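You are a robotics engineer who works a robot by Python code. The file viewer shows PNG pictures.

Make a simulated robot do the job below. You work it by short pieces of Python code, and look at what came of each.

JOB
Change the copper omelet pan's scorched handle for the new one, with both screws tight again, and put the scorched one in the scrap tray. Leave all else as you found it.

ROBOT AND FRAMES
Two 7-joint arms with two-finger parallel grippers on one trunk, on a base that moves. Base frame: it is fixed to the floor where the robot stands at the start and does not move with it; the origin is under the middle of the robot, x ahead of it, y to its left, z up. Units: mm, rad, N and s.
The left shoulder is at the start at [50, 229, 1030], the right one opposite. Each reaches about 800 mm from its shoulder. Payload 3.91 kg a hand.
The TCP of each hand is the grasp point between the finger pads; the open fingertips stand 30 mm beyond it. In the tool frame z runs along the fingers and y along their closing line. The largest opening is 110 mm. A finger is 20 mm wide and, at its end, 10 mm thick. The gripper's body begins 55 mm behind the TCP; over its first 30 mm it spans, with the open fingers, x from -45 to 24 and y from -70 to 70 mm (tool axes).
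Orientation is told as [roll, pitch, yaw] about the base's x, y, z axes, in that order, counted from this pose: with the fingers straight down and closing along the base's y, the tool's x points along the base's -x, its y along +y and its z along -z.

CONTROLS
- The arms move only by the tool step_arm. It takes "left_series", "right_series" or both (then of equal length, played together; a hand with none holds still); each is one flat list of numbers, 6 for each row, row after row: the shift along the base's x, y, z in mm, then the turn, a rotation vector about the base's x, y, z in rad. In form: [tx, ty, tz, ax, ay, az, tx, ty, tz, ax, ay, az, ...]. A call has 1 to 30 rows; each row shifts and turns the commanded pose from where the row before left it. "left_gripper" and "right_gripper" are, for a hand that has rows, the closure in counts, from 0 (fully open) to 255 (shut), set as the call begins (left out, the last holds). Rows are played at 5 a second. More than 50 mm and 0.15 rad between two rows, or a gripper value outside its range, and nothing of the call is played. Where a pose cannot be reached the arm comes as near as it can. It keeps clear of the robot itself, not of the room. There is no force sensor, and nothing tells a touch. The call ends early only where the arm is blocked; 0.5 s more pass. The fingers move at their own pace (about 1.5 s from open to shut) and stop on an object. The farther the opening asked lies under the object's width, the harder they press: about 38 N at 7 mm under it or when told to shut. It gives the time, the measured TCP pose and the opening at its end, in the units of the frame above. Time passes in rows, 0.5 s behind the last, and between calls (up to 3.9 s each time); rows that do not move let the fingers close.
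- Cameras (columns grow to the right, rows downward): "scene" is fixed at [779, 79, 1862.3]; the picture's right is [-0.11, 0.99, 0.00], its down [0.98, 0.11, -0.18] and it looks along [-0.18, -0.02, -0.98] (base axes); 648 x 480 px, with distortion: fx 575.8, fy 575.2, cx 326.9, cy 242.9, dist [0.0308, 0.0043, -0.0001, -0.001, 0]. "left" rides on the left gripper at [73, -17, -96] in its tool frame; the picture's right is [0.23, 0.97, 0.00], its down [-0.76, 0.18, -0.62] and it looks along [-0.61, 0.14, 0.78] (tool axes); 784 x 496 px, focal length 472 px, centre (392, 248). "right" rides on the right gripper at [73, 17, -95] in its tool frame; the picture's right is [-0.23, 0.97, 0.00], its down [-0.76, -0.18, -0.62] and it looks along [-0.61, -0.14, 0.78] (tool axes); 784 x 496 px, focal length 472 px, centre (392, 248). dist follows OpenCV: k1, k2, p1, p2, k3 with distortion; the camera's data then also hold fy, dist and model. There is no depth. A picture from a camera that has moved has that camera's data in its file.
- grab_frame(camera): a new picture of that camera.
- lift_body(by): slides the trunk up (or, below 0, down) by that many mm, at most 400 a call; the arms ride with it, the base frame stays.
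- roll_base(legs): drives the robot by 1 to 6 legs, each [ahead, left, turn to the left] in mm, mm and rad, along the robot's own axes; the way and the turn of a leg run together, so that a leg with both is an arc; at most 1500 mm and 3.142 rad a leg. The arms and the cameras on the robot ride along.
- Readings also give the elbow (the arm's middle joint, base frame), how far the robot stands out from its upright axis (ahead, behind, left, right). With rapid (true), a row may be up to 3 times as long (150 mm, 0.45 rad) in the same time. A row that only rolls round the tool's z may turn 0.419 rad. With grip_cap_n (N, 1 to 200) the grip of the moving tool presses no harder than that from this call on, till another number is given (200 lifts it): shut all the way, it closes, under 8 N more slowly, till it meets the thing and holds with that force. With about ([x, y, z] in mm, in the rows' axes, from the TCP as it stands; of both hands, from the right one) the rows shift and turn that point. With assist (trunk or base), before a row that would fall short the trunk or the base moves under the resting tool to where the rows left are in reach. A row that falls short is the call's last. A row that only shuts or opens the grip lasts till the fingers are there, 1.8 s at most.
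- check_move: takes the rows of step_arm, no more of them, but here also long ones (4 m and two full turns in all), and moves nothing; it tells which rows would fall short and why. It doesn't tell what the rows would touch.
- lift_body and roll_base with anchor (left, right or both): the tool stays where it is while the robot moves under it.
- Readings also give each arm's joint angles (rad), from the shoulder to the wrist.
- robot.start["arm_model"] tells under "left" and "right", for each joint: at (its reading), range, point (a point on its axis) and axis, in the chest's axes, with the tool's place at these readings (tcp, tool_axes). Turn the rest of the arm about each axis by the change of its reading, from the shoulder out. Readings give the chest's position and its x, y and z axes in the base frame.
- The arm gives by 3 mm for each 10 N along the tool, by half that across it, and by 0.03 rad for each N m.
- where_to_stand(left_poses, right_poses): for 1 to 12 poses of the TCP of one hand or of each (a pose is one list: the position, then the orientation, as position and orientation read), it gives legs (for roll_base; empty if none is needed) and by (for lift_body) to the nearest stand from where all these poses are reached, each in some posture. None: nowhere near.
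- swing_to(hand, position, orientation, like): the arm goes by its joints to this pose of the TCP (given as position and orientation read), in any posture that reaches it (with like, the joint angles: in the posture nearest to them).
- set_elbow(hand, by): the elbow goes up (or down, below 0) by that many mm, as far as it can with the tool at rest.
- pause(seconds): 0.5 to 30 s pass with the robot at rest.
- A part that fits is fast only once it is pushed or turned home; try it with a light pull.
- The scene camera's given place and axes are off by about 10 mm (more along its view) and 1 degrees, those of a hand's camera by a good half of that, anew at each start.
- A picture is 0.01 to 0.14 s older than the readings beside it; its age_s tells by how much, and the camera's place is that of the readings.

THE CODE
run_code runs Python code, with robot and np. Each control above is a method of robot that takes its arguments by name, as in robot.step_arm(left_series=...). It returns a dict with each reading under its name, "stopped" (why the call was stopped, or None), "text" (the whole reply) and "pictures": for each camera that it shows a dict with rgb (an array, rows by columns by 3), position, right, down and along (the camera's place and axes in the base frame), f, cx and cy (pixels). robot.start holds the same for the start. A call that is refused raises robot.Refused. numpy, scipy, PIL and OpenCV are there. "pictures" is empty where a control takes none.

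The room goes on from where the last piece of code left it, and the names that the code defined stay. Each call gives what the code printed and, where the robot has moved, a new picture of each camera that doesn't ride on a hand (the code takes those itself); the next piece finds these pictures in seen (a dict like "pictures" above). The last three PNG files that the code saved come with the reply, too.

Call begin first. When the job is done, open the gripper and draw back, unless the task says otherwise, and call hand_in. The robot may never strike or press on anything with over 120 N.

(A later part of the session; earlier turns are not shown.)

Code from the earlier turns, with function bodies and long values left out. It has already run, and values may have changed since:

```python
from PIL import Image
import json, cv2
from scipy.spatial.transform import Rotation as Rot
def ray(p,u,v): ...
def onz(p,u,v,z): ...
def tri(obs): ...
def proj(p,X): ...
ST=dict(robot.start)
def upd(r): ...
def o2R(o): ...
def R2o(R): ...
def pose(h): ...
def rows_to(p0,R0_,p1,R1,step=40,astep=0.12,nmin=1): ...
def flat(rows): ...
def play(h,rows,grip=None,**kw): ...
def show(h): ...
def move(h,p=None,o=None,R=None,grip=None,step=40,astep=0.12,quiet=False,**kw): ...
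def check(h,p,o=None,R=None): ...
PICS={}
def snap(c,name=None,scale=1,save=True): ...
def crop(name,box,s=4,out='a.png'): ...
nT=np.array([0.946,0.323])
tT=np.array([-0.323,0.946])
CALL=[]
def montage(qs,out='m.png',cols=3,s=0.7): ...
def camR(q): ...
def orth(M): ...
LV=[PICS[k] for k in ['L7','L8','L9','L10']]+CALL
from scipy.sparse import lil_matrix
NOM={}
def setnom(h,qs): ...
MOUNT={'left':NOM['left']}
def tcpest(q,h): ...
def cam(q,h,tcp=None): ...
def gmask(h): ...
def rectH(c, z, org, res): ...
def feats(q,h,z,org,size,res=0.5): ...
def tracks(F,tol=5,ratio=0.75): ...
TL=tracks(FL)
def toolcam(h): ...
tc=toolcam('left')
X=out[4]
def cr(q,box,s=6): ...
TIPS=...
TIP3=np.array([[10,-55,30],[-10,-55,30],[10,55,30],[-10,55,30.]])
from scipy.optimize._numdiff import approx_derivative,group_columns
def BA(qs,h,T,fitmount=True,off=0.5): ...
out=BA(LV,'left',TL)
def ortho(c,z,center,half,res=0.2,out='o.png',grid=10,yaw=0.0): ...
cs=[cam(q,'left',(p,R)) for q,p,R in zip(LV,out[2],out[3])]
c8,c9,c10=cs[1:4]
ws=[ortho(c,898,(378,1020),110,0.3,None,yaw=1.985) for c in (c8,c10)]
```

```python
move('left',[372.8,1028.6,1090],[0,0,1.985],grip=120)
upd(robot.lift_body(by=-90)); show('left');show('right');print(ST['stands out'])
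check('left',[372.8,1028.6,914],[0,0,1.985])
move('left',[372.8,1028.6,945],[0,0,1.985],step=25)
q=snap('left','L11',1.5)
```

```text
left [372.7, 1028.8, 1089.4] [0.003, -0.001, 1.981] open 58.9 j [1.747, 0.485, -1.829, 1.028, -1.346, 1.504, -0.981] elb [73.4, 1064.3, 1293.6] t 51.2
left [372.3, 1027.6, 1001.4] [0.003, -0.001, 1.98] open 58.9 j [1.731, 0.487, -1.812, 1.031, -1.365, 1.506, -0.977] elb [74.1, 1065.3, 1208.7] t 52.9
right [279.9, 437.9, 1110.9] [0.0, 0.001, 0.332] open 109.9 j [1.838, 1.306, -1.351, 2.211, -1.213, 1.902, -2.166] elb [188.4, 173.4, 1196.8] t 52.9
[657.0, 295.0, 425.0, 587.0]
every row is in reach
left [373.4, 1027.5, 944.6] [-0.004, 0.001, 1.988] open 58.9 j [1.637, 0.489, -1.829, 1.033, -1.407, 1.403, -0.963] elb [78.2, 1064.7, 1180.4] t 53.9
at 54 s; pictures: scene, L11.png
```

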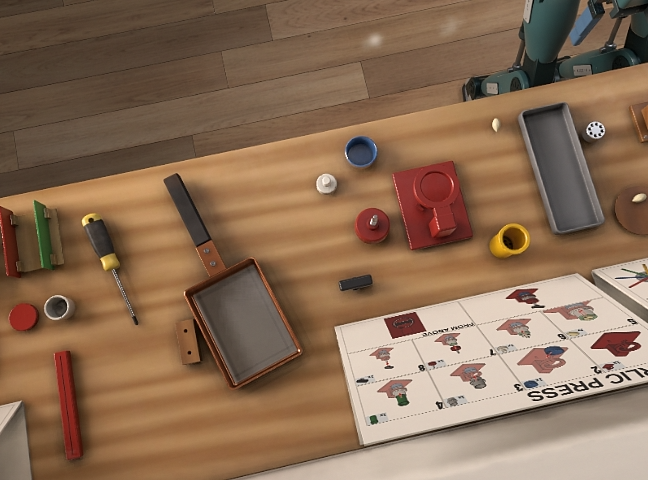

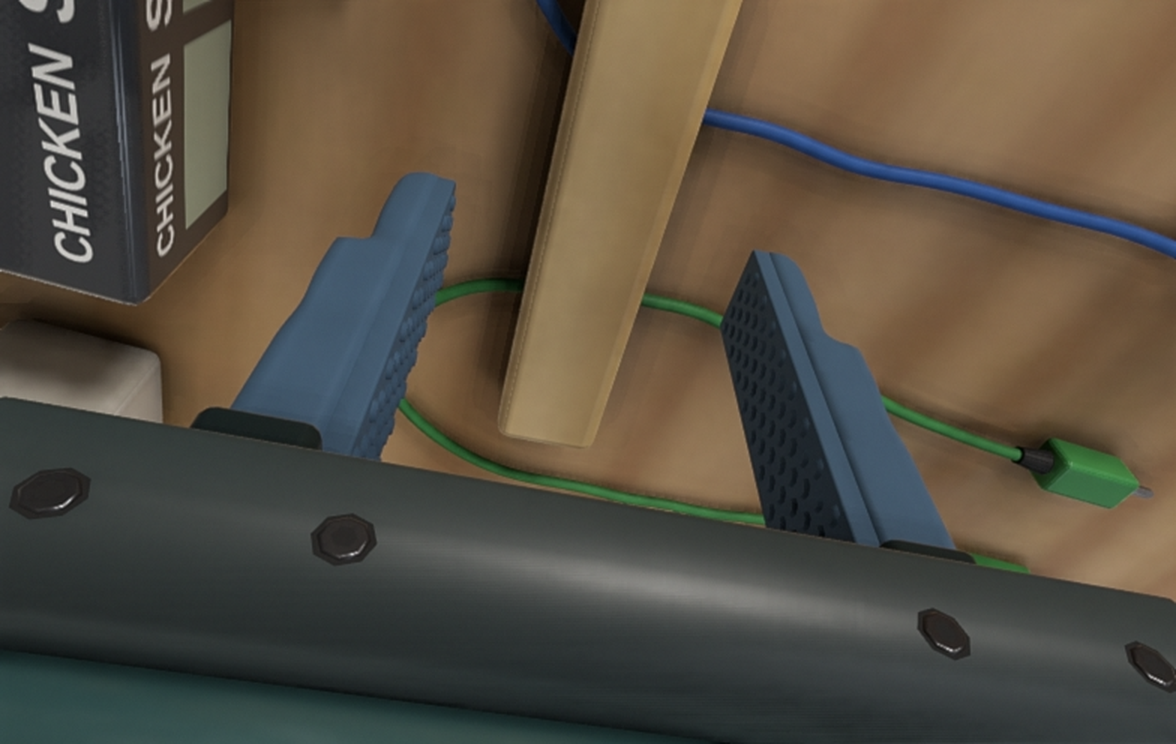

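```python
def rel(h,d=(0,0,0),rv=(0,0,0),n=1,grip=None,quiet=False,**kw):
    r=play(h,[list(np.array(d,float)/n)+list(np.array(rv,float)/n)]*n,grip,**kw)
    if not quiet: show(h)
    return r
def grip(h,g,n=1,**kw):
    r=play(h,[[0]*6]*n,g,**kw); show(h); return r
rel('left',(0,0,-31),n=3)
grip('left',255,grip_cap_n=30)
snap('left','L12',1)
rel('left',(0,0,30),n=3)
snap('left','L13',1)
```

```text
left [372.4, 1028.5, 913.9] [-0.004, 0.001, 1.988] open 58.9 j [1.583, 0.476, -1.836, 1.012, -1.424, 1.351, -0.97] elb [81.8, 1063.4, 1167.3] t 54.9
left [372.3, 1028.6, 914.0] [-0.004, 0.001, 1.988] open 27.1 j [1.583, 0.478, -1.836, 1.012, -1.424, 1.353, -0.97] elb [81.8, 1063.4, 1167.3] t 56.4
left [372.1, 1029.1, 942.8] [-0.004, 0.001, 1.988] open 27.1 j [1.63, 0.49, -1.82, 1.033, -1.414, 1.403, -0.963] elb [77.9, 1065.7, 1177.4] t 57.5
at 57 s; pictures: scene, L12.png, L13.png
```

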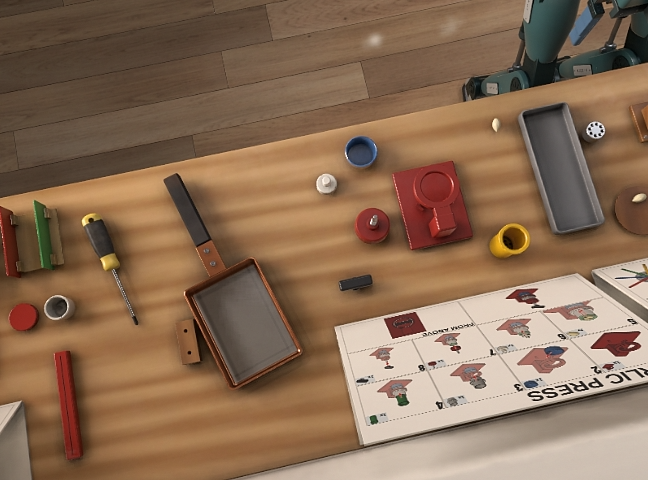

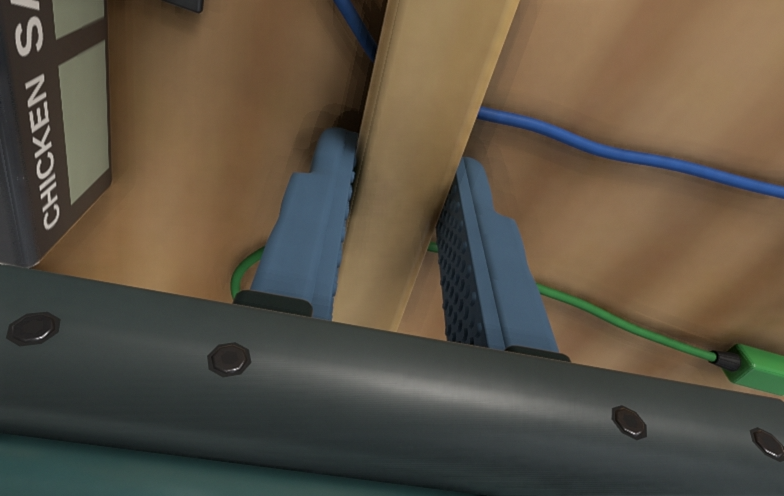

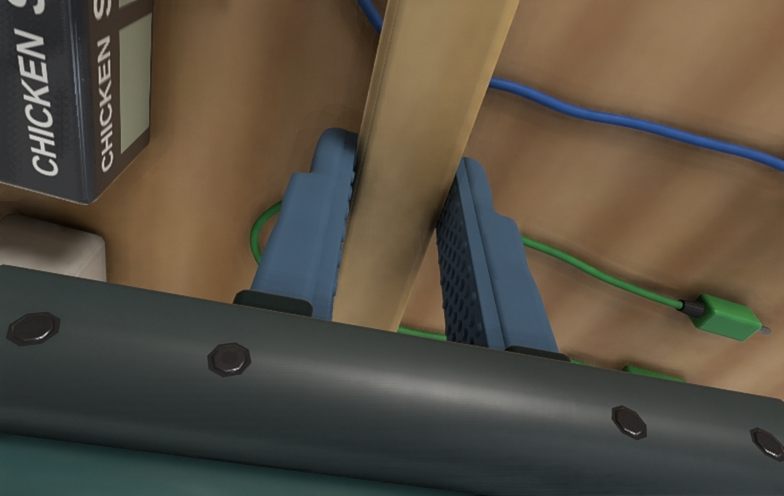

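```python
move('left',[372,1029,1080],[0,0,1.985])
upd(robot.lift_body(by=90))
move('left',[170,980,1200],[0,0,1.9])
snap('left','L14',1)
x,y,th=ST['robot x, y, heading']
goal=70*nT-380*tT
d=goal-np.array([x,y]); a=d@[np.cos(th),np.sin(th)]; l=d@[-np.sin(th),np.cos(th)]
print(a,l)
r=upd(robot.roll_base(legs=[[float(a),float(l),0]])); print(r['text'])
```

```text
left [373.3, 1029.8, 1079.7] [0.002, -0.002, 1.987] open 27.1 j [1.834, 0.459, -1.745, 0.953, -1.347, 1.663, -1.004] elb [75.3, 1055.1, 1238.5] t 58.9
left [169.8, 981.5, 1201.4] [-0.002, -0.003, 1.897] open 27.1 j [2.056, 1.011, -1.7, 1.979, -1.227, 1.73, -0.6] elb [-74.1, 1142.0, 1337.0] t 62.2
-22.036889748441354 -1007.00399005675
t: 71.1
left_position: [477.7, 26.2, 1199.9]
left_orientation: [-0.002, -0.004, 1.893]
left_opening: 27.1
left_joint angles: [2.056, 1.009, -1.7, 1.977, -1.225, 1.73, -0.599]
left_elbow: [234.1, 189.4, 1339.2]
right_position: [585.6, -516.6, 1200.5]
right_orientation: [0.001, 0.0, 0.33]
right_opening: 109.9
right_joint angles: [1.836, 1.304, -1.344, 2.21, -1.211, 1.906, -2.164]
right_elbow: [493.3, -781.7, 1288.4]
trunk travel left (down, up): [-475.0, 28.0]
robot x, y, heading: [186.5, -335.9, 0.33]
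stands out: [449.0, 295.0, 545.0, 587.0]
chest position: [186.5, -335.3, 1255.6]
chest axes: [[0.9459, 0.3244, 0.0003], [-0.3244, 0.9459, -0.0001], [-0.0003, 0.0, 1.0]]
at 71 s; pictures: scene, L14.png
```

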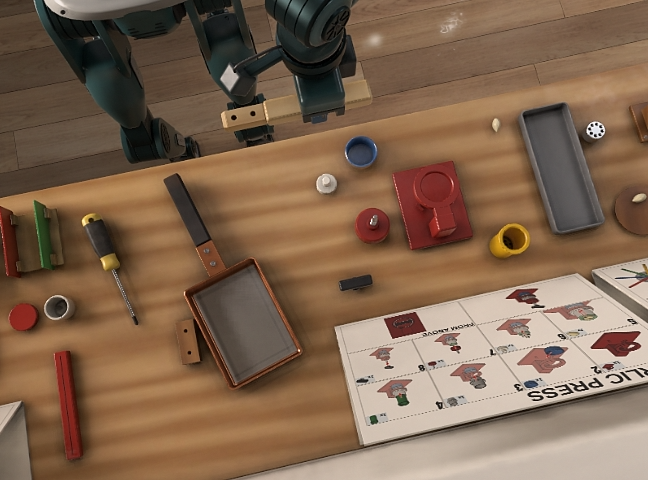

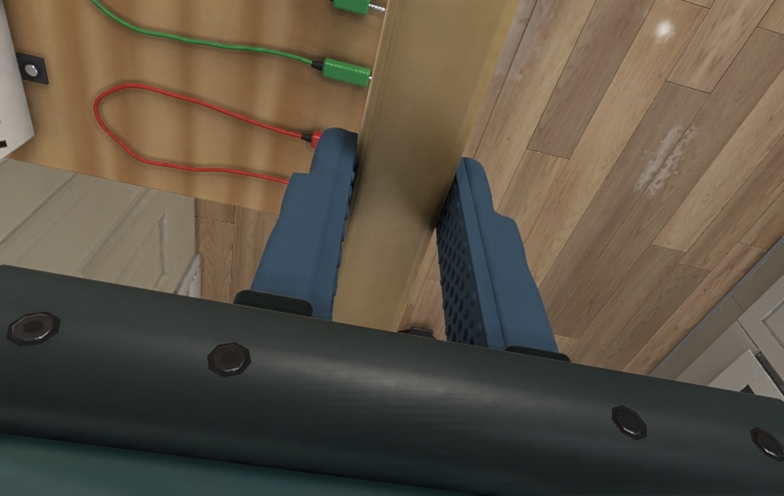

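```python
move('left',[450,110,1200],[0,0,1.9],quiet=True)
upd(robot.lift_body(by=-60))
CALR=[]
views=[([620,-250,1080],[0,0,0.5]),([630,-160,1030],[0,0,0.65]),([680,-120,1030],[0.1,0.2,0.3]),([640,-140,980],[0,0,0.1]),([660,-130,1040],[0,0,-0.6]),([660,-110,1000],[0,0,-1.1]),
([680,-130,1080],[0.0,0.15,-1.5]),([690,-100,1020],[0,0,-2.1]),([700,-120,1060],[0,0,-2.7]),([680,-190,1100],[0.2,0,-1.0]),([690,-220,1020],[0,0,-0.2]),([720,-170,1000],[0,0,0.4])]
for i,(p,o) in enumerate(views):
    move('right',p,o,quiet=True); print(np.array(ST['right_position'])-p,np.array(ST['right_orientation'])-o)
    CALR.append(snap('right','CR%d'%i,save=False))
montage(CALR)
```

```text
[-0.6  0.9 -1.4] [-0.004  0.003 -0.004]
[-0.1 -0.9  1.1] [ 0.004 -0.007  0.004]
[ 1.2 -0.5  0. ] [0.    0.012 0.003]
[0.  2.2 0.2] [ 0.003 -0.007 -0.003]
[-0.9 -1.  -0.9] [-0.001 -0.004 -0.001]
[-0.4 -0.6  1.6] [-0.002  0.003 -0.004]
[ 0.3 -1.   0.3] [0.002 0.003 0.001]
[-0.5  1.6 -0.7] [-0.003 -0.008  0.005]
[ 1.7 -0.5 -0.5] [ 0.002  0.005 -0.005]
[-0.2 -0.2  0.2] [ 0.002 -0.006  0.008]
[1.3 2.  0.4] [ 0.     0.003 -0.002]
[-1.1 -1.6 -1.5] [-0.005  0.003 -0.001]
at 93 s; pictures: scene, m.png
```

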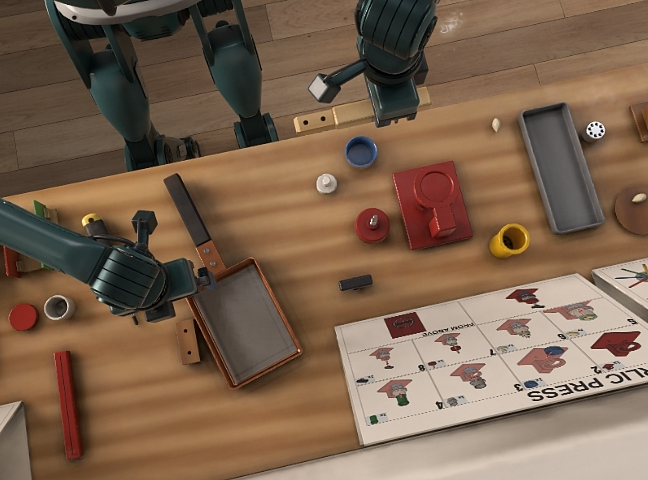

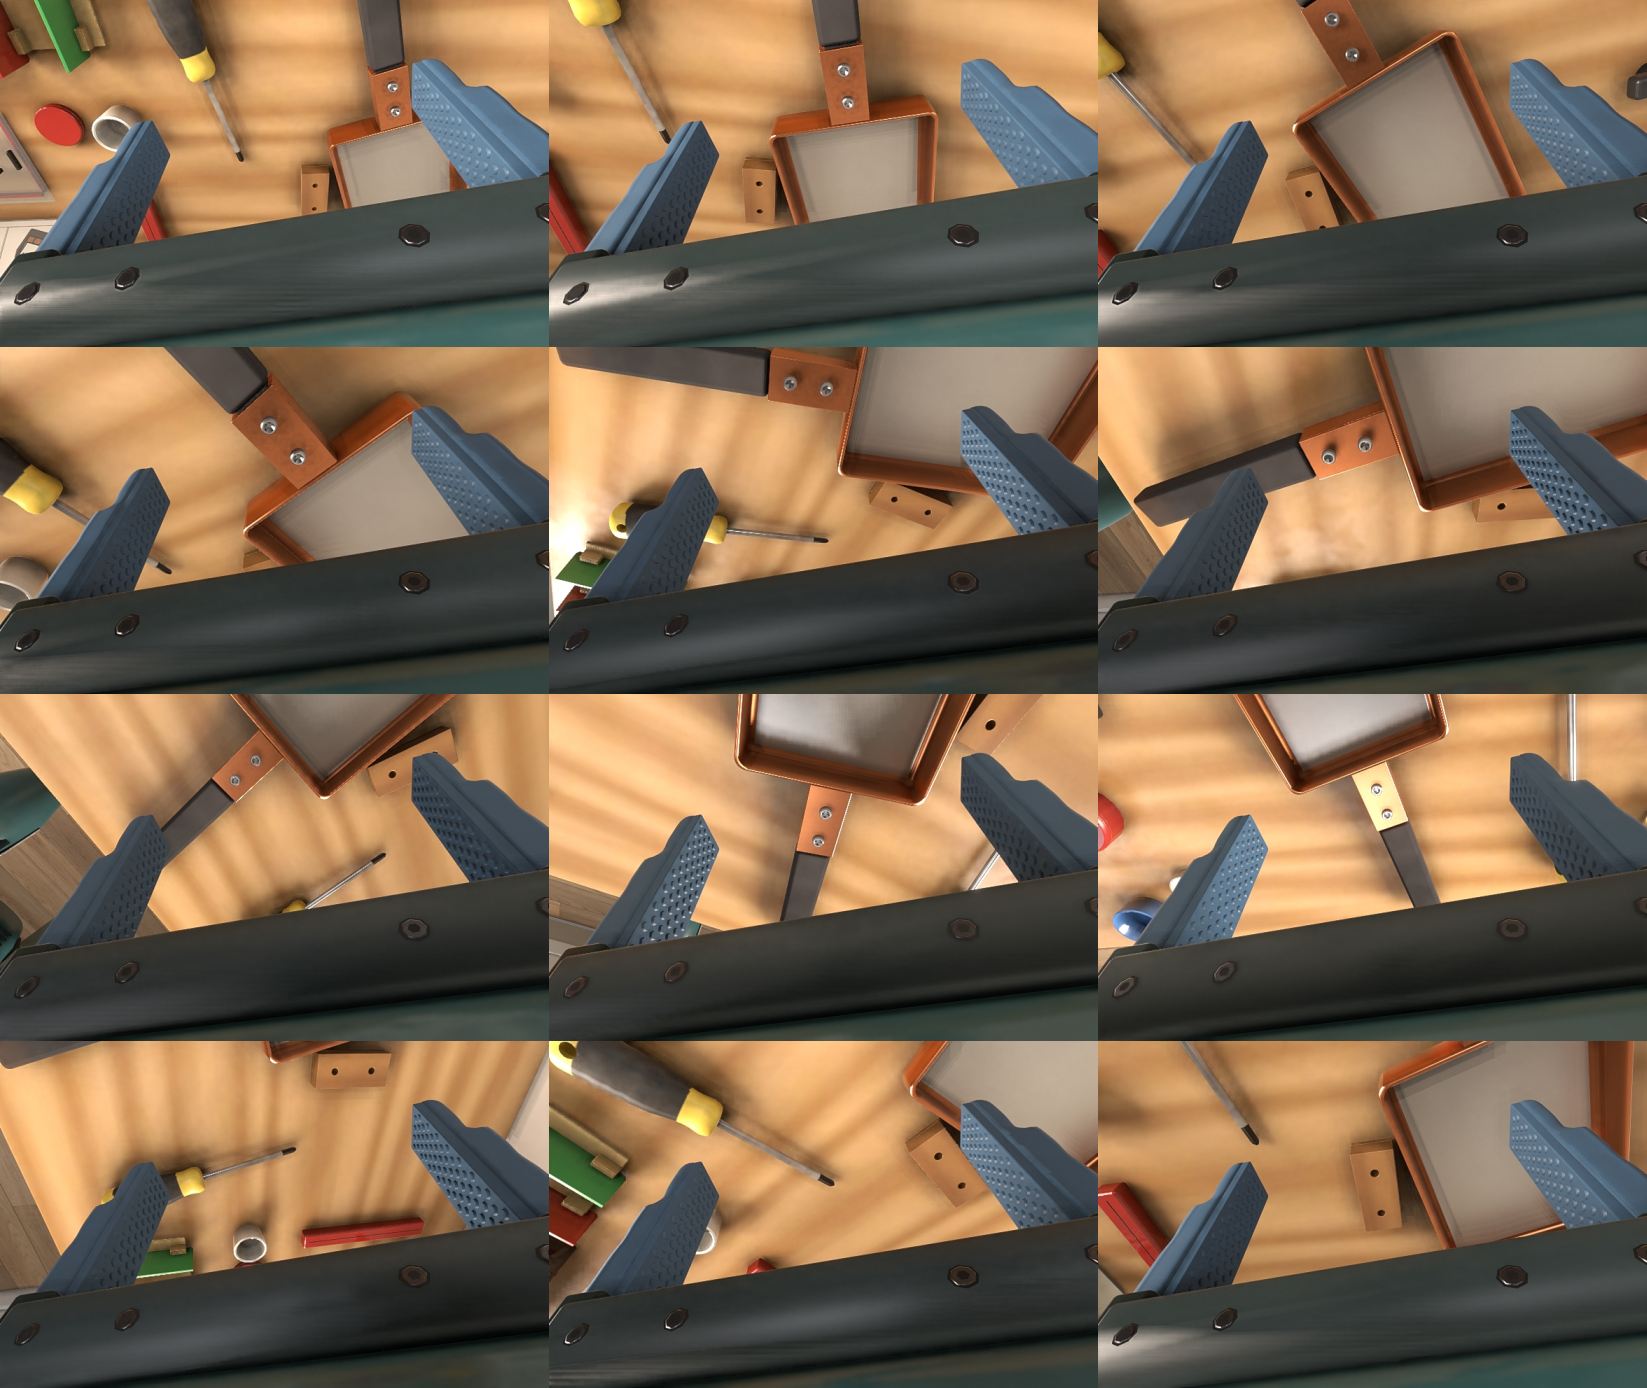

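```python
setnom('right',CALR+[PICS[k] for k in ('R1','R2','R3','R4','R5','R6')]); MOUNT['right']=NOM['right']
FR=[feats(q,'right',890,(480,-480),(1100,900)) for q in CALR]
TR=tracks(FR,ratio=0.8);print(len(TR),np.bincount([i for t in TR for i,_ in t]))
outR=BA(CALR,'right',TR);MOUNT['right']=(outR[0],outR[1])
csR=[cam(q,'right',(p,R)) for q,p,R in zip(CALR,outR[2],outR[3])]
ws=[ortho(c,908,(650,-133.5),40,0.2,None,yaw=0.58) for c in csR[:9]]
Image.fromarray(np.vstack([np.hstack(ws[i:i+3]) for i in (0,3,6)])).save('o.png')
print(np.histogram(outR[4][:,2],bins=np.arange(855,925,2)))
```

```text
right [ 73.224  17.303 -94.813] [[-0.228  0.974 -0.   ]
 [-0.762 -0.178 -0.623]
 [-0.607 -0.142  0.782]]
44 [20 10 13  8 18  4 16  4  4 20 20 10]
n 44 147 med err 0.36087102594467685 mount d [-6.13  -4.639 -2.852 -1.238  0.652  0.021] sd [0.365 0.392 0.359 0.529 0.609 0.69 ] tips [-0.515 -0.593  1.087  1.264 -0.754 -1.    -0.021  1.326]
view corr rms [0.364 0.446 0.293 0.081 0.081 0.124]
(array([0, 0, 0, 0, 0, 0, 0, 0, 0, 0, 1, 3, 0, 1, 5, 0, 5, 2, 3, 3, 3, 2,
       4, 2, 0, 0, 2, 2, 4, 2, 0, 0, 0, 0]), array([855, 857, 859, 861, 863, 865, 867, 869, 871, 873, 875, 877, 879,
       881, 883, 885, 887, 889, 891, 893, 895, 897, 899, 901, 903, 905,
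       907, 909, 911, 913, 915, 917, 919, 921, 923]))
at 93 s; pictures: o.png
```

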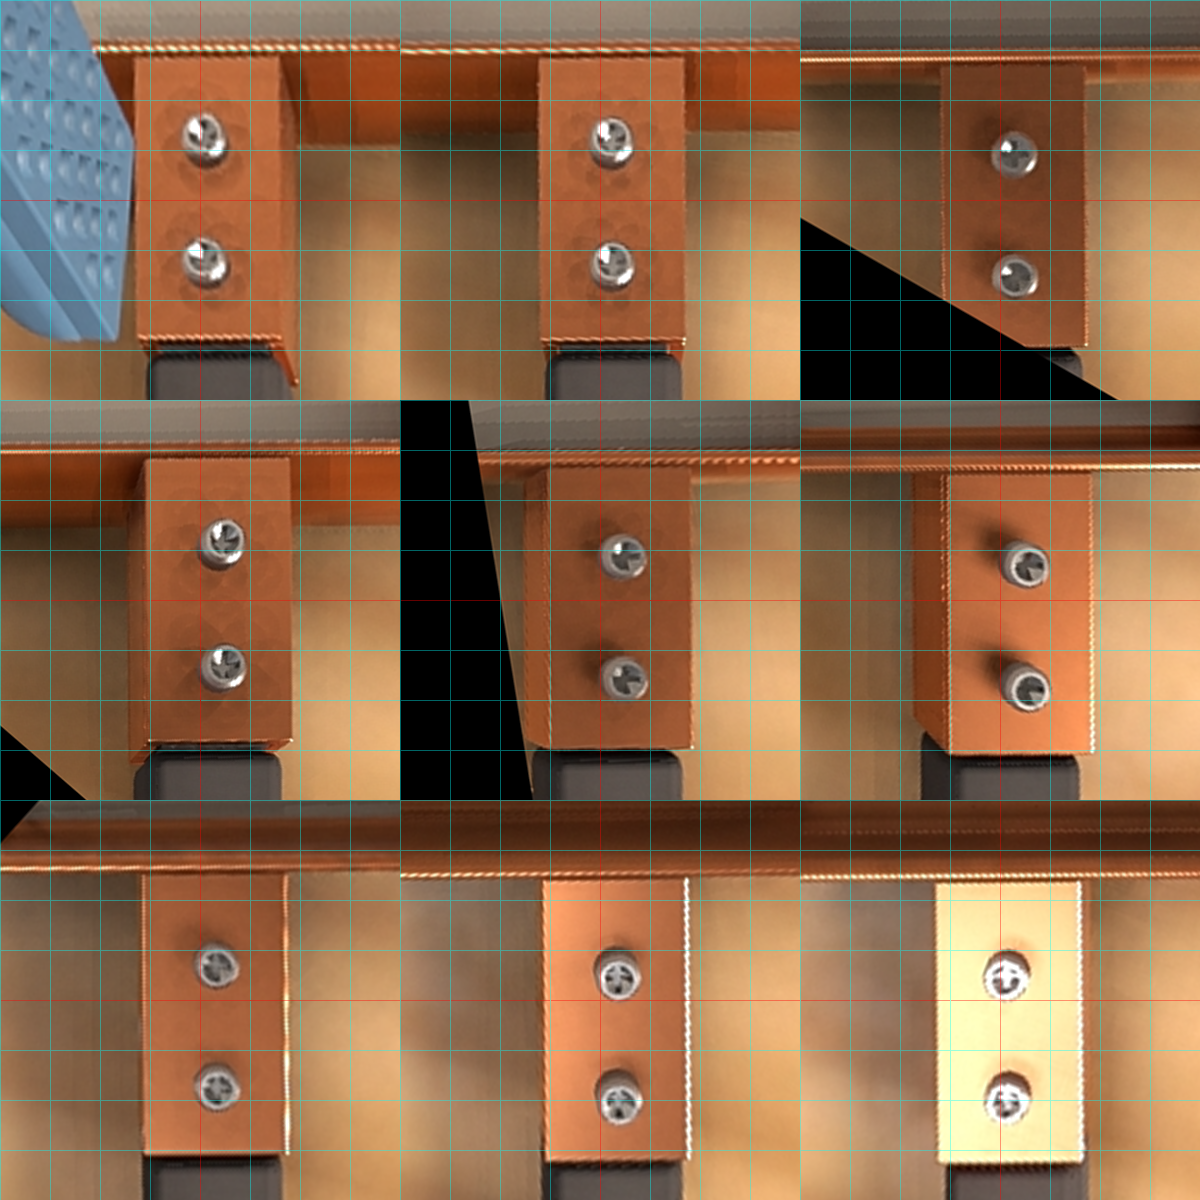

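```python
def o2w(i,j,z,center,half,res,yaw):
    a=np.array([np.cos(yaw),np.sin(yaw),0]); b=np.array([-np.sin(yaw),np.cos(yaw),0])
    return np.array([center[0],center[1],z])+(half-j*res)*a+(half-i*res)*b
man={'S2':[(202,134),(211,138),(214,155),(224,140),(226,157),(228,166),(217,166),(219,178),(206,178)],
'S1':[(203,258),(212,261),(215,276),(224,265),(227,279),(229,291),(218,288),(220,301),(207,301)],
'cL':[(137,340),(141,342),None,(149,341),(151,348),(150,354),(146,355),(145,361),(138,363)],
'cR':[(281,339),(285,341),(287,346),(292,340),(293,347),(294,353),(289,355),(289,359),(282,362)]}
TM=[[(i,proj(csR[i],o2w(*p,908,(650,-133.5),40,0.2,0.58))-0.5) for i,p in enumerate(v) if p] for v in man.values()]
def darkblob(q,uv,r=7):
    g=cv2.cvtColor(q['rgb'],cv2.COLOR_RGB2GRAY).astype(float); u,v=uv
    for it in range(3):
        i,j=int(round(u)),int(round(v))
        if i-r<0 or j-r<0 or i+r>783 or j+r>495: return None
        w=g[j-r:j+r+1,i-r:i+r+1]; th=(np.median(w)+w.min())/2; m=np.clip(th*1.2-w,0,None)
        yy,xx=np.mgrid[-r:r+1,-r:r+1]; u=i+(m*xx).sum()/m.sum(); v=j+(m*yy).sum()/m.sum()
    return np.array([u,v])
hm={'H1':{0:(314,185),1:(759-549,184),2:(1308-1098,194),4:(894-549,499-347),5:(1501-1098,506-347),6:(392,775-694),7:(990-549,725-694),9:(335,1071-1041),10:(941-549,1155-1041),11:(1374-1098,1173-1041)},
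'H2':{0:(314,209),1:(759-549,211),4:(927-549,512-347),9:(371,1071-1041),10:(962-549,1186-1041),11:(1381-1098,1213-1041)}}
for k,v in hm.items():
    TM.append([(i,darkblob(CALR[i],np.array(p)/0.7)) for i,p in v.items()])
outR=BA(CALR,'right',TR+TM+TM);MOUNT['right']=(outR[0],outR[1])
csR=[cam(q,'right',(p,R)) for q,p,R in zip(CALR,outR[2],outR[3])]
print(outR[4][-6:])
for t in TM: print(tri([(csR[i],*(uv+.5)) for i,uv in t]))
for t in TM: print(tri([(cam(CALR[i],'right'),*(uv+.5)) for i,uv in t]))
```

```text
n 56 249 med err 0.30770041840037654 mount d [-6.463 -5.045 -3.138 -1.874  1.537 -0.082] sd [0.316 0.336 0.348 0.42  0.487 0.678] tips [-0.161 -0.57   1.355  1.401 -0.578 -1.157  0.184  1.195]
view corr rms [0.402 0.398 0.457 0.083 0.098 0.159]
[[ 658.266 -130.989  915.139]
 [ 638.461 -144.17   915.045]
 [ 619.113 -140.208  911.417]
 [ 634.764 -163.734  911.245]
 [ 771.438 -163.949  895.924]
 [ 805.597 -152.73   895.914]]
(array([ 658.276, -130.98 ,  915.158]), [0.2, 0.1, 0.2, 0.0, 0.2, 0.1, 0.1, 0.2, 0.1])
(array([ 638.463, -144.173,  915.079]), [0.1, 0.2, 0.1, 0.1, 0.1, 0.3, 0.2, 0.2, 0.1])
(array([ 619.072, -140.215,  911.389]), [0.2, 0.2, 0.3, 0.2, 0.1, 0.1, 0.1, 0.1])
(array([ 634.727, -163.762,  911.258]), [0.1, 0.1, 0.1, 0.2, 0.2, 0.2, 0.3, 0.0, 0.1])
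(array([ 771.472, -163.966,  895.897]), [0.2, 0.1, 0.1, 0.0, 0.1, 0.1, 0.1, 0.1, 0.1, 0.1])
(array([ 804.786, -152.727,  897.798]), [2.7, 0.8, 0.8, 0.2, 0.6, 0.6])
(array([ 658.222, -130.831,  915.371]), [0.4, 0.3, 0.3, 1.1, 0.3, 1.0, 0.2, 0.6, 0.6])
(array([ 638.446, -144.01 ,  915.247]), [0.6, 0.3, 0.5, 1.1, 0.5, 1.3, 0.2, 0.6, 0.6])
(array([ 619.026, -140.054,  911.566]), [0.6, 0.4, 1.2, 0.8, 0.8, 0.4, 0.4, 0.5])
(array([ 634.725, -163.589,  911.361]), [0.5, 0.4, 0.5, 1.3, 0.8, 0.8, 0.6, 0.4, 0.6])
(array([ 771.31 , -163.942,  896.124]), [0.2, 0.4, 0.5, 0.7, 1.0, 0.4, 0.1, 0.0, 0.6, 0.4])
(array([ 805.046, -152.616,  897.616]), [2.5, 0.8, 1.3, 0.5, 0.3, 0.8])
at 93 s; pictures: none, as the robot has not moved
```

```python
S1=np.array([638.5,-144.2,915.1]);S2=np.array([658.3,-131.0,915.1]);H1=np.array([771.4,-163.9,895.9]);H2=np.array([805.6,-152.7,895.9])
PA=0.588; pa=np.array([np.cos(PA),np.sin(PA),0]); pb=np.array([-np.sin(PA),np.cos(PA),0]); ez=np.array([0,0,1.])
move('right',[720,-200,1100],[0,0,0.3],quiet=True)
move('right',[640,-480,1130],[0,0,0.3])
move('left',[500,10,1100],[0,0,2.7])
move('left',[527,-47,1000],[0,0,3.47])
move('left',[527,-47,935],[0,0,3.47],step=25)
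snap('left','L15',1)
```

```text
right [639.0, -478.1, 1130.1] [0.006, -0.005, 0.302] open 109.9 j [1.829, 1.136, -1.447, 2.019, -1.311, 1.834, -2.185] elb [534.6, -746.8, 1235.3] t 96.5
left [501.7, 9.8, 1101.2] [0.007, -0.001, 2.699] open 27.1 j [1.984, 0.941, -1.761, 1.96, -1.286, 1.614, 0.232] elb [254.1, 180.5, 1274.2] t 98.2
left [526.4, -46.9, 999.4] [-0.004, 0.002, -2.813] open 27.1 j [1.857, 0.742, -1.923, 1.969, -1.436, 1.351, 1.173] elb [317.9, 157.2, 1253.4] t 100.1
left [526.7, -46.6, 936.1] [-0.003, 0.001, -2.815] open 27.1 j [1.726, 0.717, -1.983, 1.943, -1.574, 1.244, 1.197] elb [328.2, 154.8, 1222.7] t 101.1
at 101 s; pictures: scene, L15.png
```

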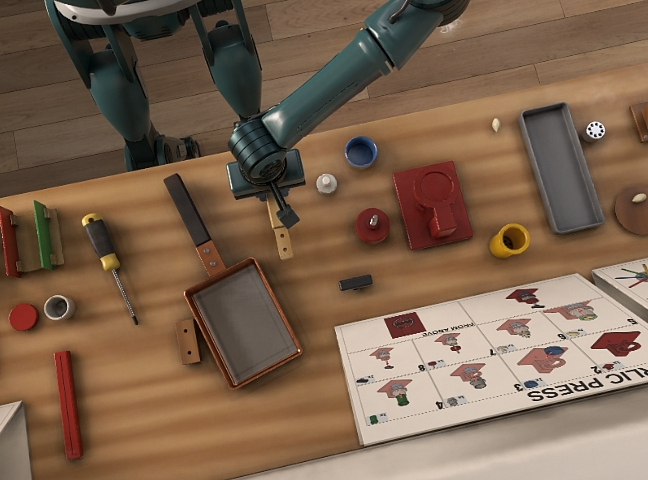

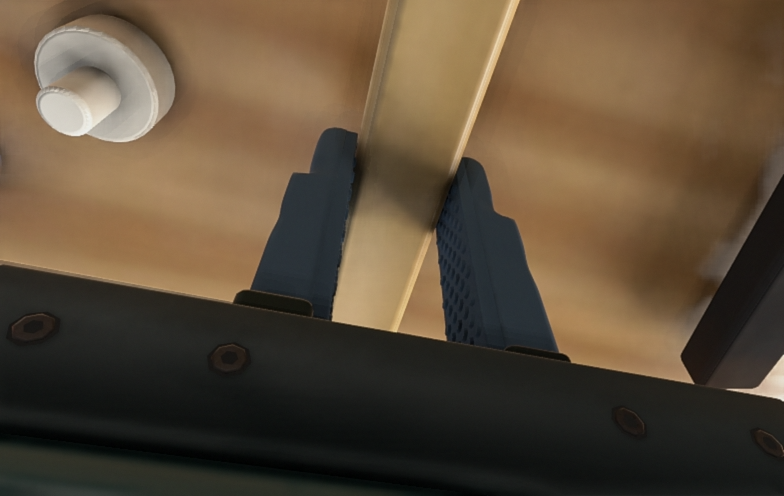

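```python
rel('left',(0,0,-21),n=3)
rel('left',(0,0,-4),n=2)
grip('left',130)
rel('left',(0,0,120),n=4)
snap('left','L16',1)
move('left',[540,-60,1060],[0,0,1.9],quiet=True)
move('left',[530,-60,1060],[0,0,0.4])
snap('left','L17',1.5)
```

```text
left [526.8, -45.6, 914.7] [-0.005, 0.0, -2.815] open 27.1 j [1.682, 0.705, -2.0, 1.922, -1.616, 1.211, 1.201] elb [334.5, 157.3, 1209.4] t 102.1
left [528.5, -47.6, 913.0] [-0.003, 0.001, -2.815] open 27.1 j [1.679, 0.705, -2.0, 1.918, -1.618, 1.208, 1.199] elb [330.4, 155.8, 1212.1] t 102.7
left [528.1, -46.7, 909.9] [-0.003, 0.001, -2.815] open 53.8 j [1.674, 0.703, -2.004, 1.916, -1.625, 1.204, 1.201] elb [331.2, 155.0, 1210.5] t 103.5
left [526.1, -46.3, 1030.9] [-0.003, 0.001, -2.815] open 53.8 j [1.89, 0.75, -1.878, 1.963, -1.389, 1.408, 1.157] elb [311.5, 158.7, 1267.2] t 104.9
left [530.9, -59.6, 1061.1] [-0.001, 0.003, 0.4] open 53.8 j [1.81, 0.733, -1.67, 1.939, -1.382, 1.562, -1.876] elb [319.1, 155.2, 1248.8] t 111.1
at 111 s; pictures: scene, L16.png, L17.png
```

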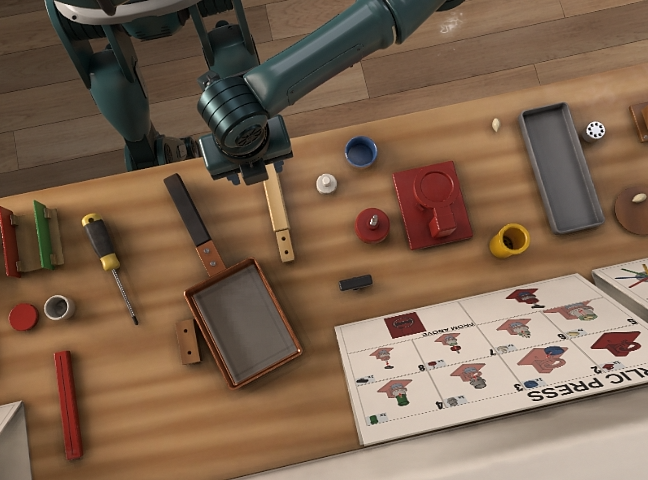

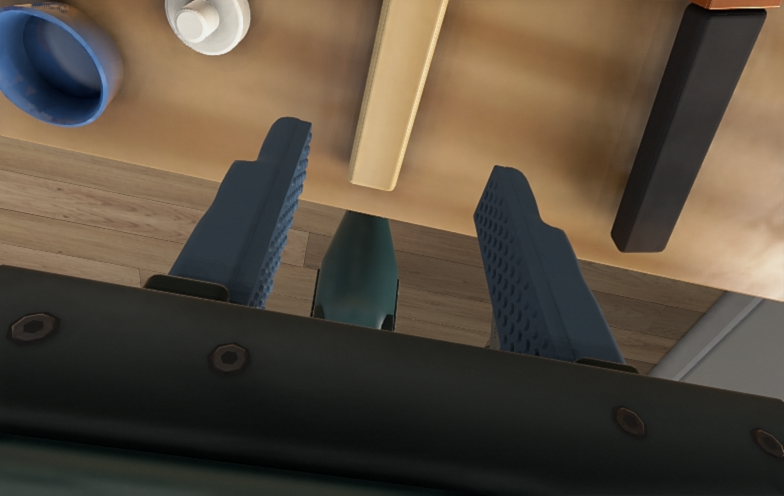

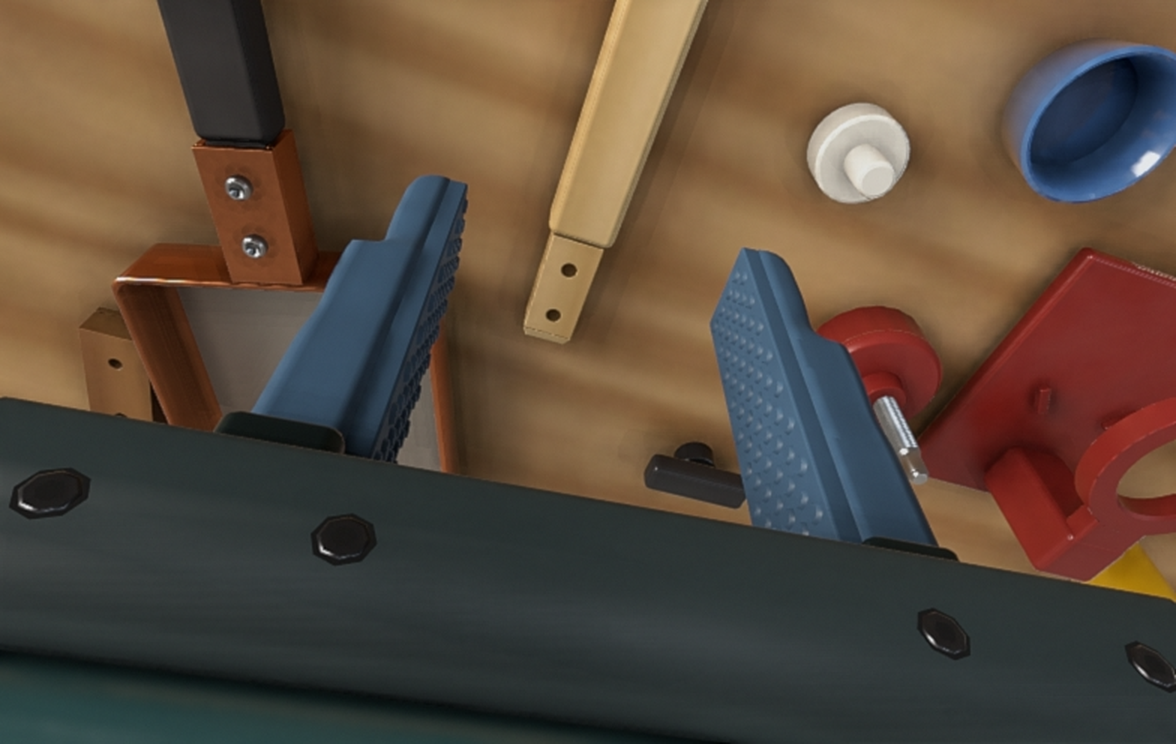

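```python
c=cam(PICS['L17'],'left'); print(proj(c,S1)*1.5,proj(c,S2)*1.5,proj(c,H1)*1.5)
move('right',[560,-640,1180],[0,0,0.3])
move('left',[600,-340,1080],[0,0,0.55],grip=60)
snap('left','L18',1.2)
move('left',[640,-325,1060],[0,0,-0.4])
snap('left','L19',1.2)
```

```text
[236.651 188.725] [252.646 246.928] [115.678 361.651]
right [577.8, -600.2, 1167.8] [-0.002, 0.006, 0.301] open 109.9 j [2.831, 1.522, -2.251, 2.164, -1.178, 2.018, -2.4] elb [430.4, -820.3, 1221.8] t 114.9
left [600.1, -340.1, 1078.5] [-0.001, 0.001, 0.541] open 84.1 j [1.799, -0.164, -1.599, 1.326, -1.337, 1.562, -1.445] elb [462.2, -71.8, 1264.5] t 116.9
left [637.9, -323.8, 1059.9] [-0.002, -0.001, -0.394] open 84.1 j [1.717, -0.183, -1.588, 1.175, -1.421, 1.585, -2.51] elb [465.1, -76.6, 1241.4] t 118.8
at 119 s; pictures: scene, L18.png, L19.png
```

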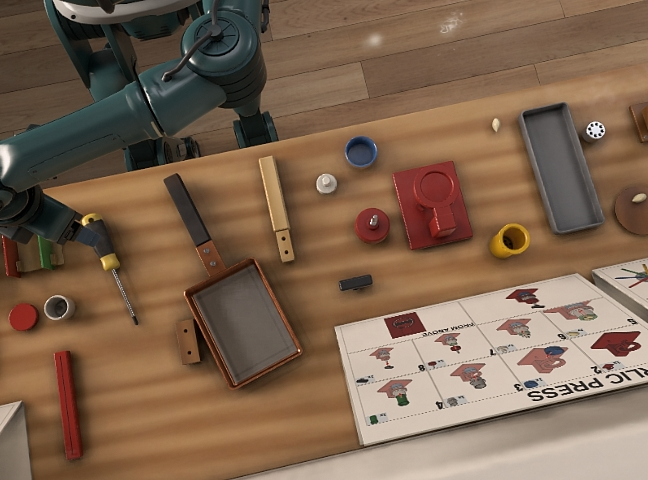

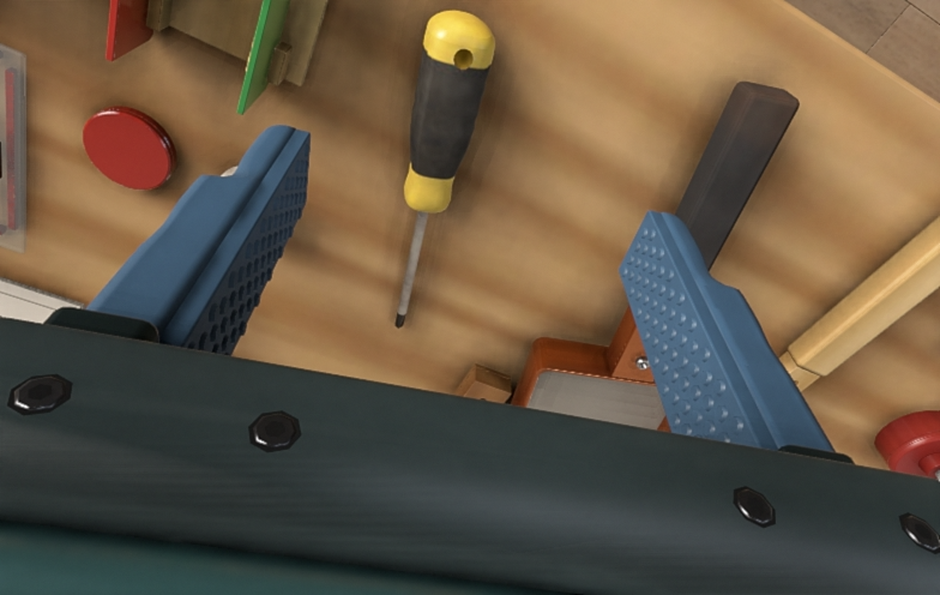

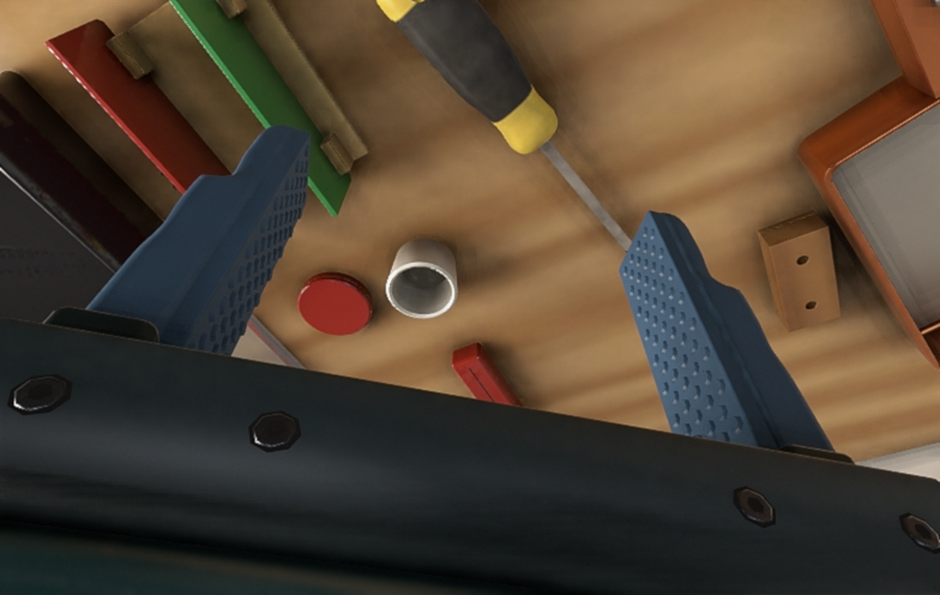

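```python
c18,c19=cam(PICS['L18'],'left'),cam(PICS['L19'],'left')
tip=tri([(csR[0],240/.7,161/.7),(csR[4],(828-549)/.7,(540-347)/.7),(csR[6],385/.7,(855-694)/.7),(csR[9],295/.7,(1149-1041)/.7),(csR[10],(834-549)/.7,(1184-1041)/.7),(c18,399/1.2,327/1.2)]);print(tip)
ws=[ortho(c,892,(684,-303),115,0.3,None,yaw=0.555)[:,230:540] for c in (c18,c19,csR[0],csR[10],cam(PICS['R3'],'right'))]
Image.fromarray(np.hstack(ws)).save('o.png')
crop(CALR[11],(170,90,270,170),10,'a.png')
```

```text
(array([ 769.182, -248.568,  882.993]), [1.8, 1.2, 0.9, 0.2, 1.0, 0.8])
at 119 s; pictures: o.png, a.png
```

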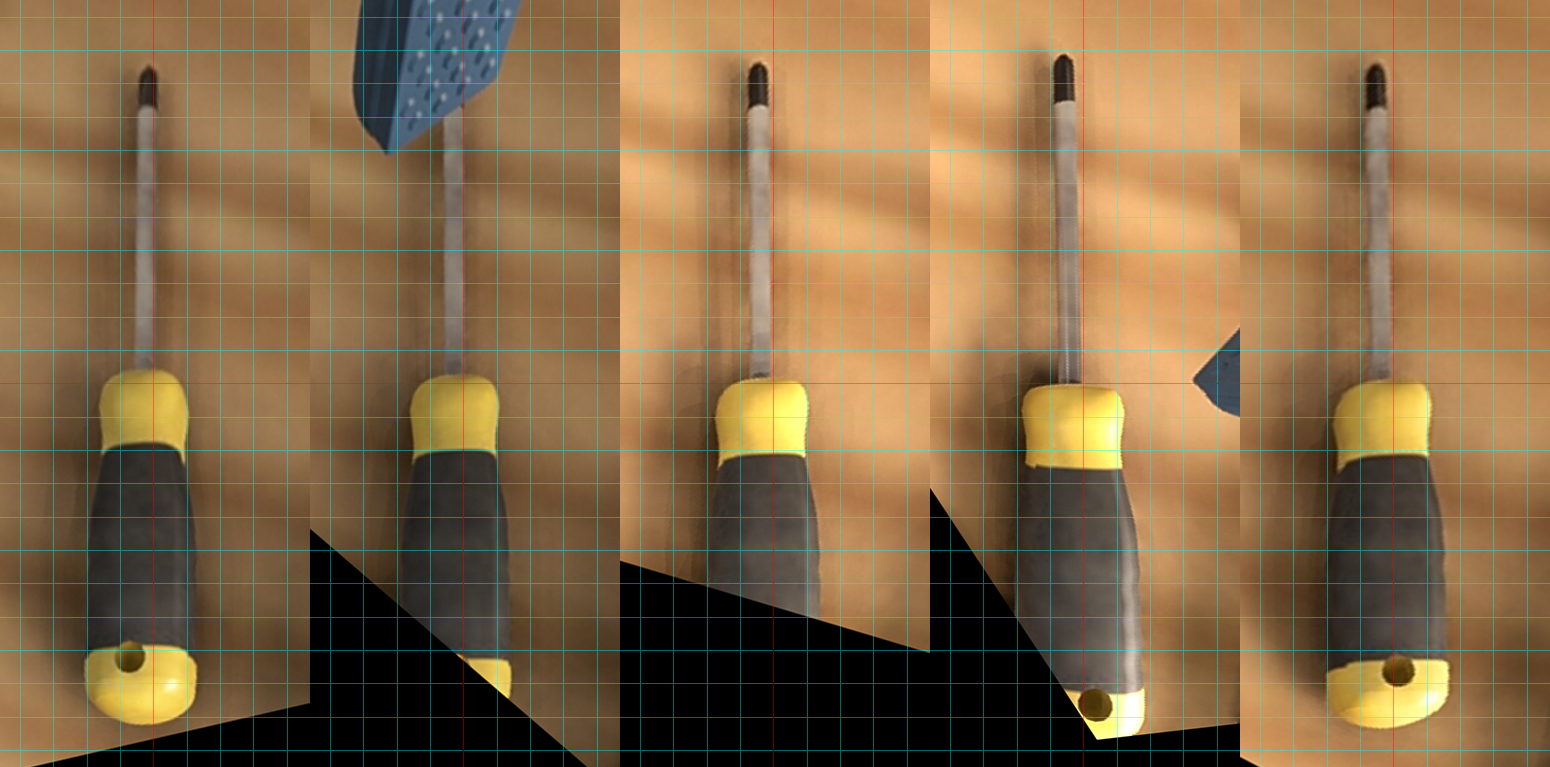

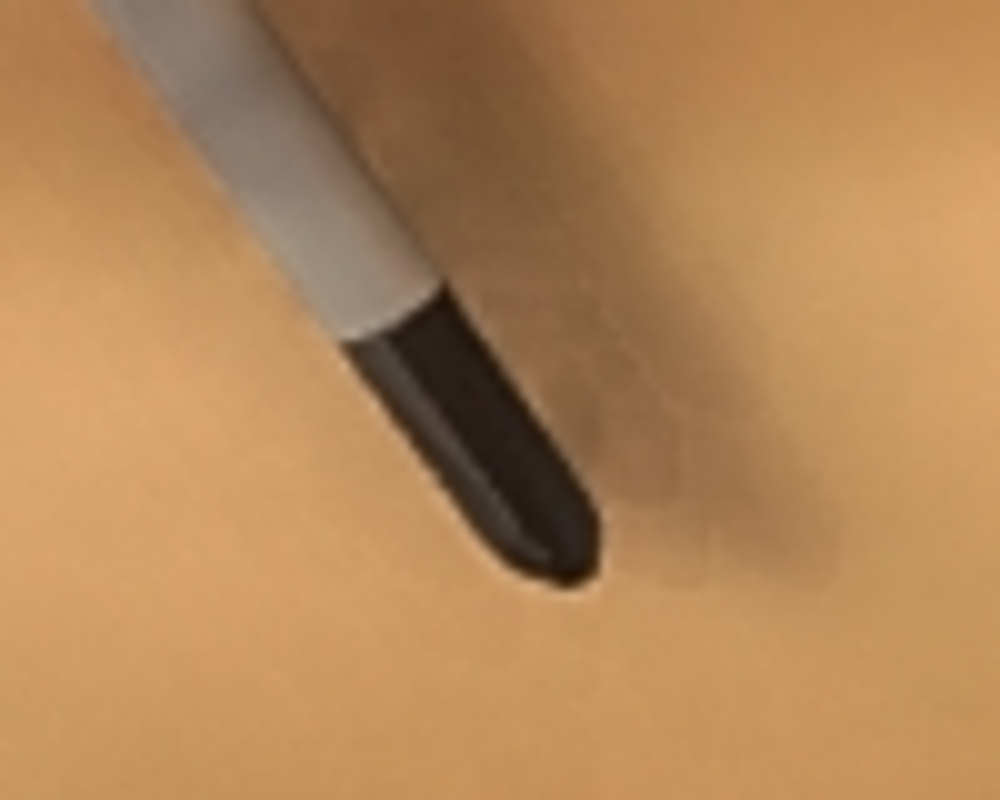

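```python
SDG=np.array([670.5,-307.9,911.])
check('left',SDG,[0,0,0.55])
move('left',SDG+[0,0,90],[0,0,0.55],grip=130)
move('left',SDG+[0,0,35],[0,0,0.55],step=25)
q=snap('left','L20',1.2)
ortho(cam(q,'left'),889,SDG,60,0.2,'o.png',yaw=0.55)
```

```text
every row is in reach
left [672.2, -308.9, 1000.7] [0.001, 0.003, 0.548] open 54.2 j [1.625, -0.22, -1.688, 1.009, -1.454, 1.492, -1.702] elb [470.7, -86.9, 1212.8] t 120.9
left [669.7, -307.4, 945.9] [-0.001, -0.004, 0.556] open 54.2 j [1.534, -0.222, -1.752, 1.009, -1.513, 1.403, -1.686] elb [468.2, -92.1, 1183.7] t 121.8
at 122 s; pictures: scene, L20.png, o.png
```

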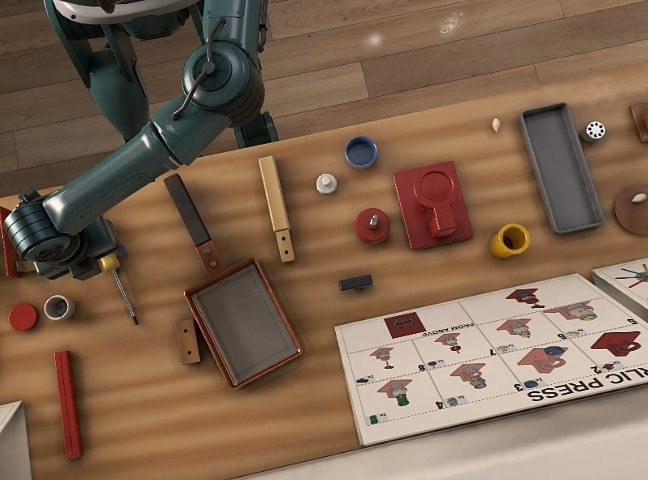

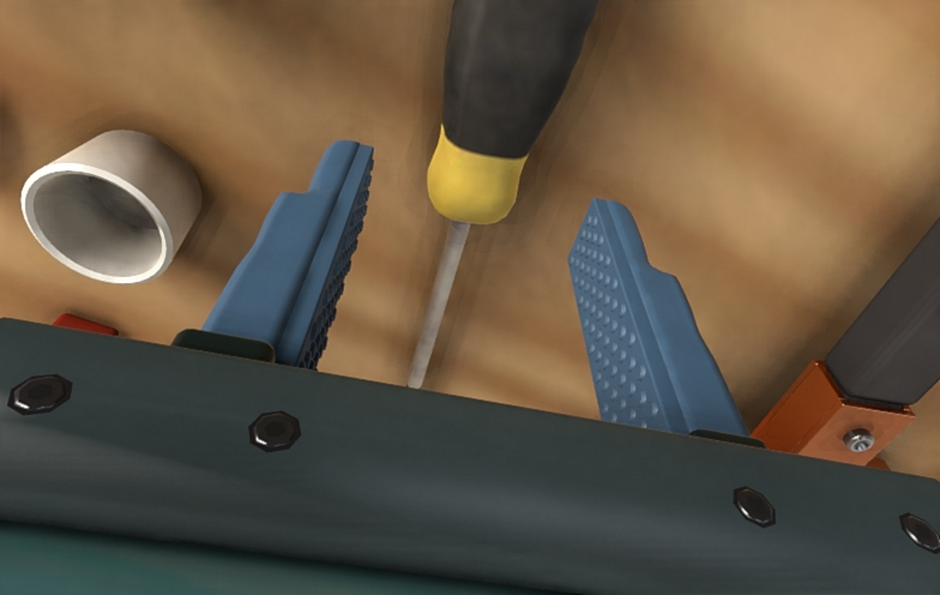

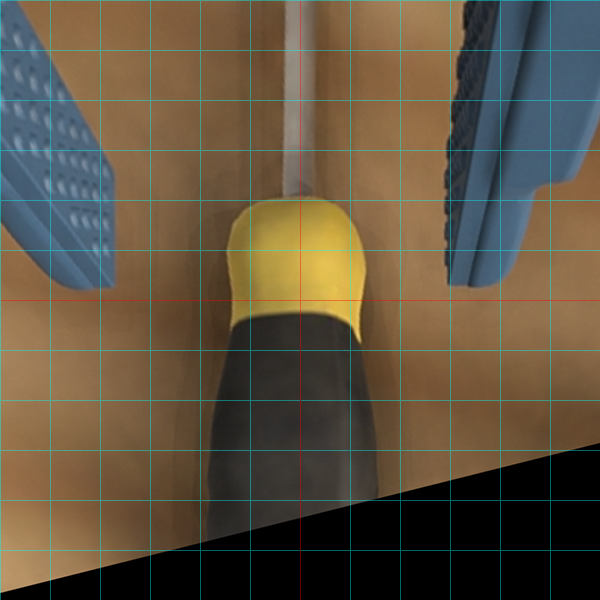

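```python
rel('left',(-2.5,-1.6,-34.5),n=4)
SDPICK=pose('left')
grip('left',255,grip_cap_n=200)
grip('left',255)
snap('left','L21',1)
rel('left',(0,0,100),n=4)
snap('left','L22',1)
```

```text
left [667.3, -309.8, 911.4] [-0.001, -0.006, 0.556] open 54.2 j [1.475, -0.236, -1.791, 0.984, -1.545, 1.353, -1.689] elb [467.3, -93.5, 1165.7] t 123.0
left [667.4, -309.8, 911.4] [-0.001, -0.006, 0.556] open 26.4 j [1.475, -0.236, -1.791, 0.984, -1.545, 1.353, -1.689] elb [467.3, -93.5, 1165.7] t 124.0
left [667.4, -309.8, 911.4] [-0.001, -0.006, 0.556] open 26.4 j [1.475, -0.236, -1.791, 0.984, -1.545, 1.353, -1.689] elb [467.3, -93.5, 1165.7] t 124.3
left [667.9, -310.4, 1013.1] [-0.001, -0.006, 0.556] open 26.4 j [1.649, -0.209, -1.689, 1.047, -1.44, 1.491, -1.67] elb [467.5, -87.4, 1222.8] t 125.5
at 126 s; pictures: scene, L21.png, L22.png
```

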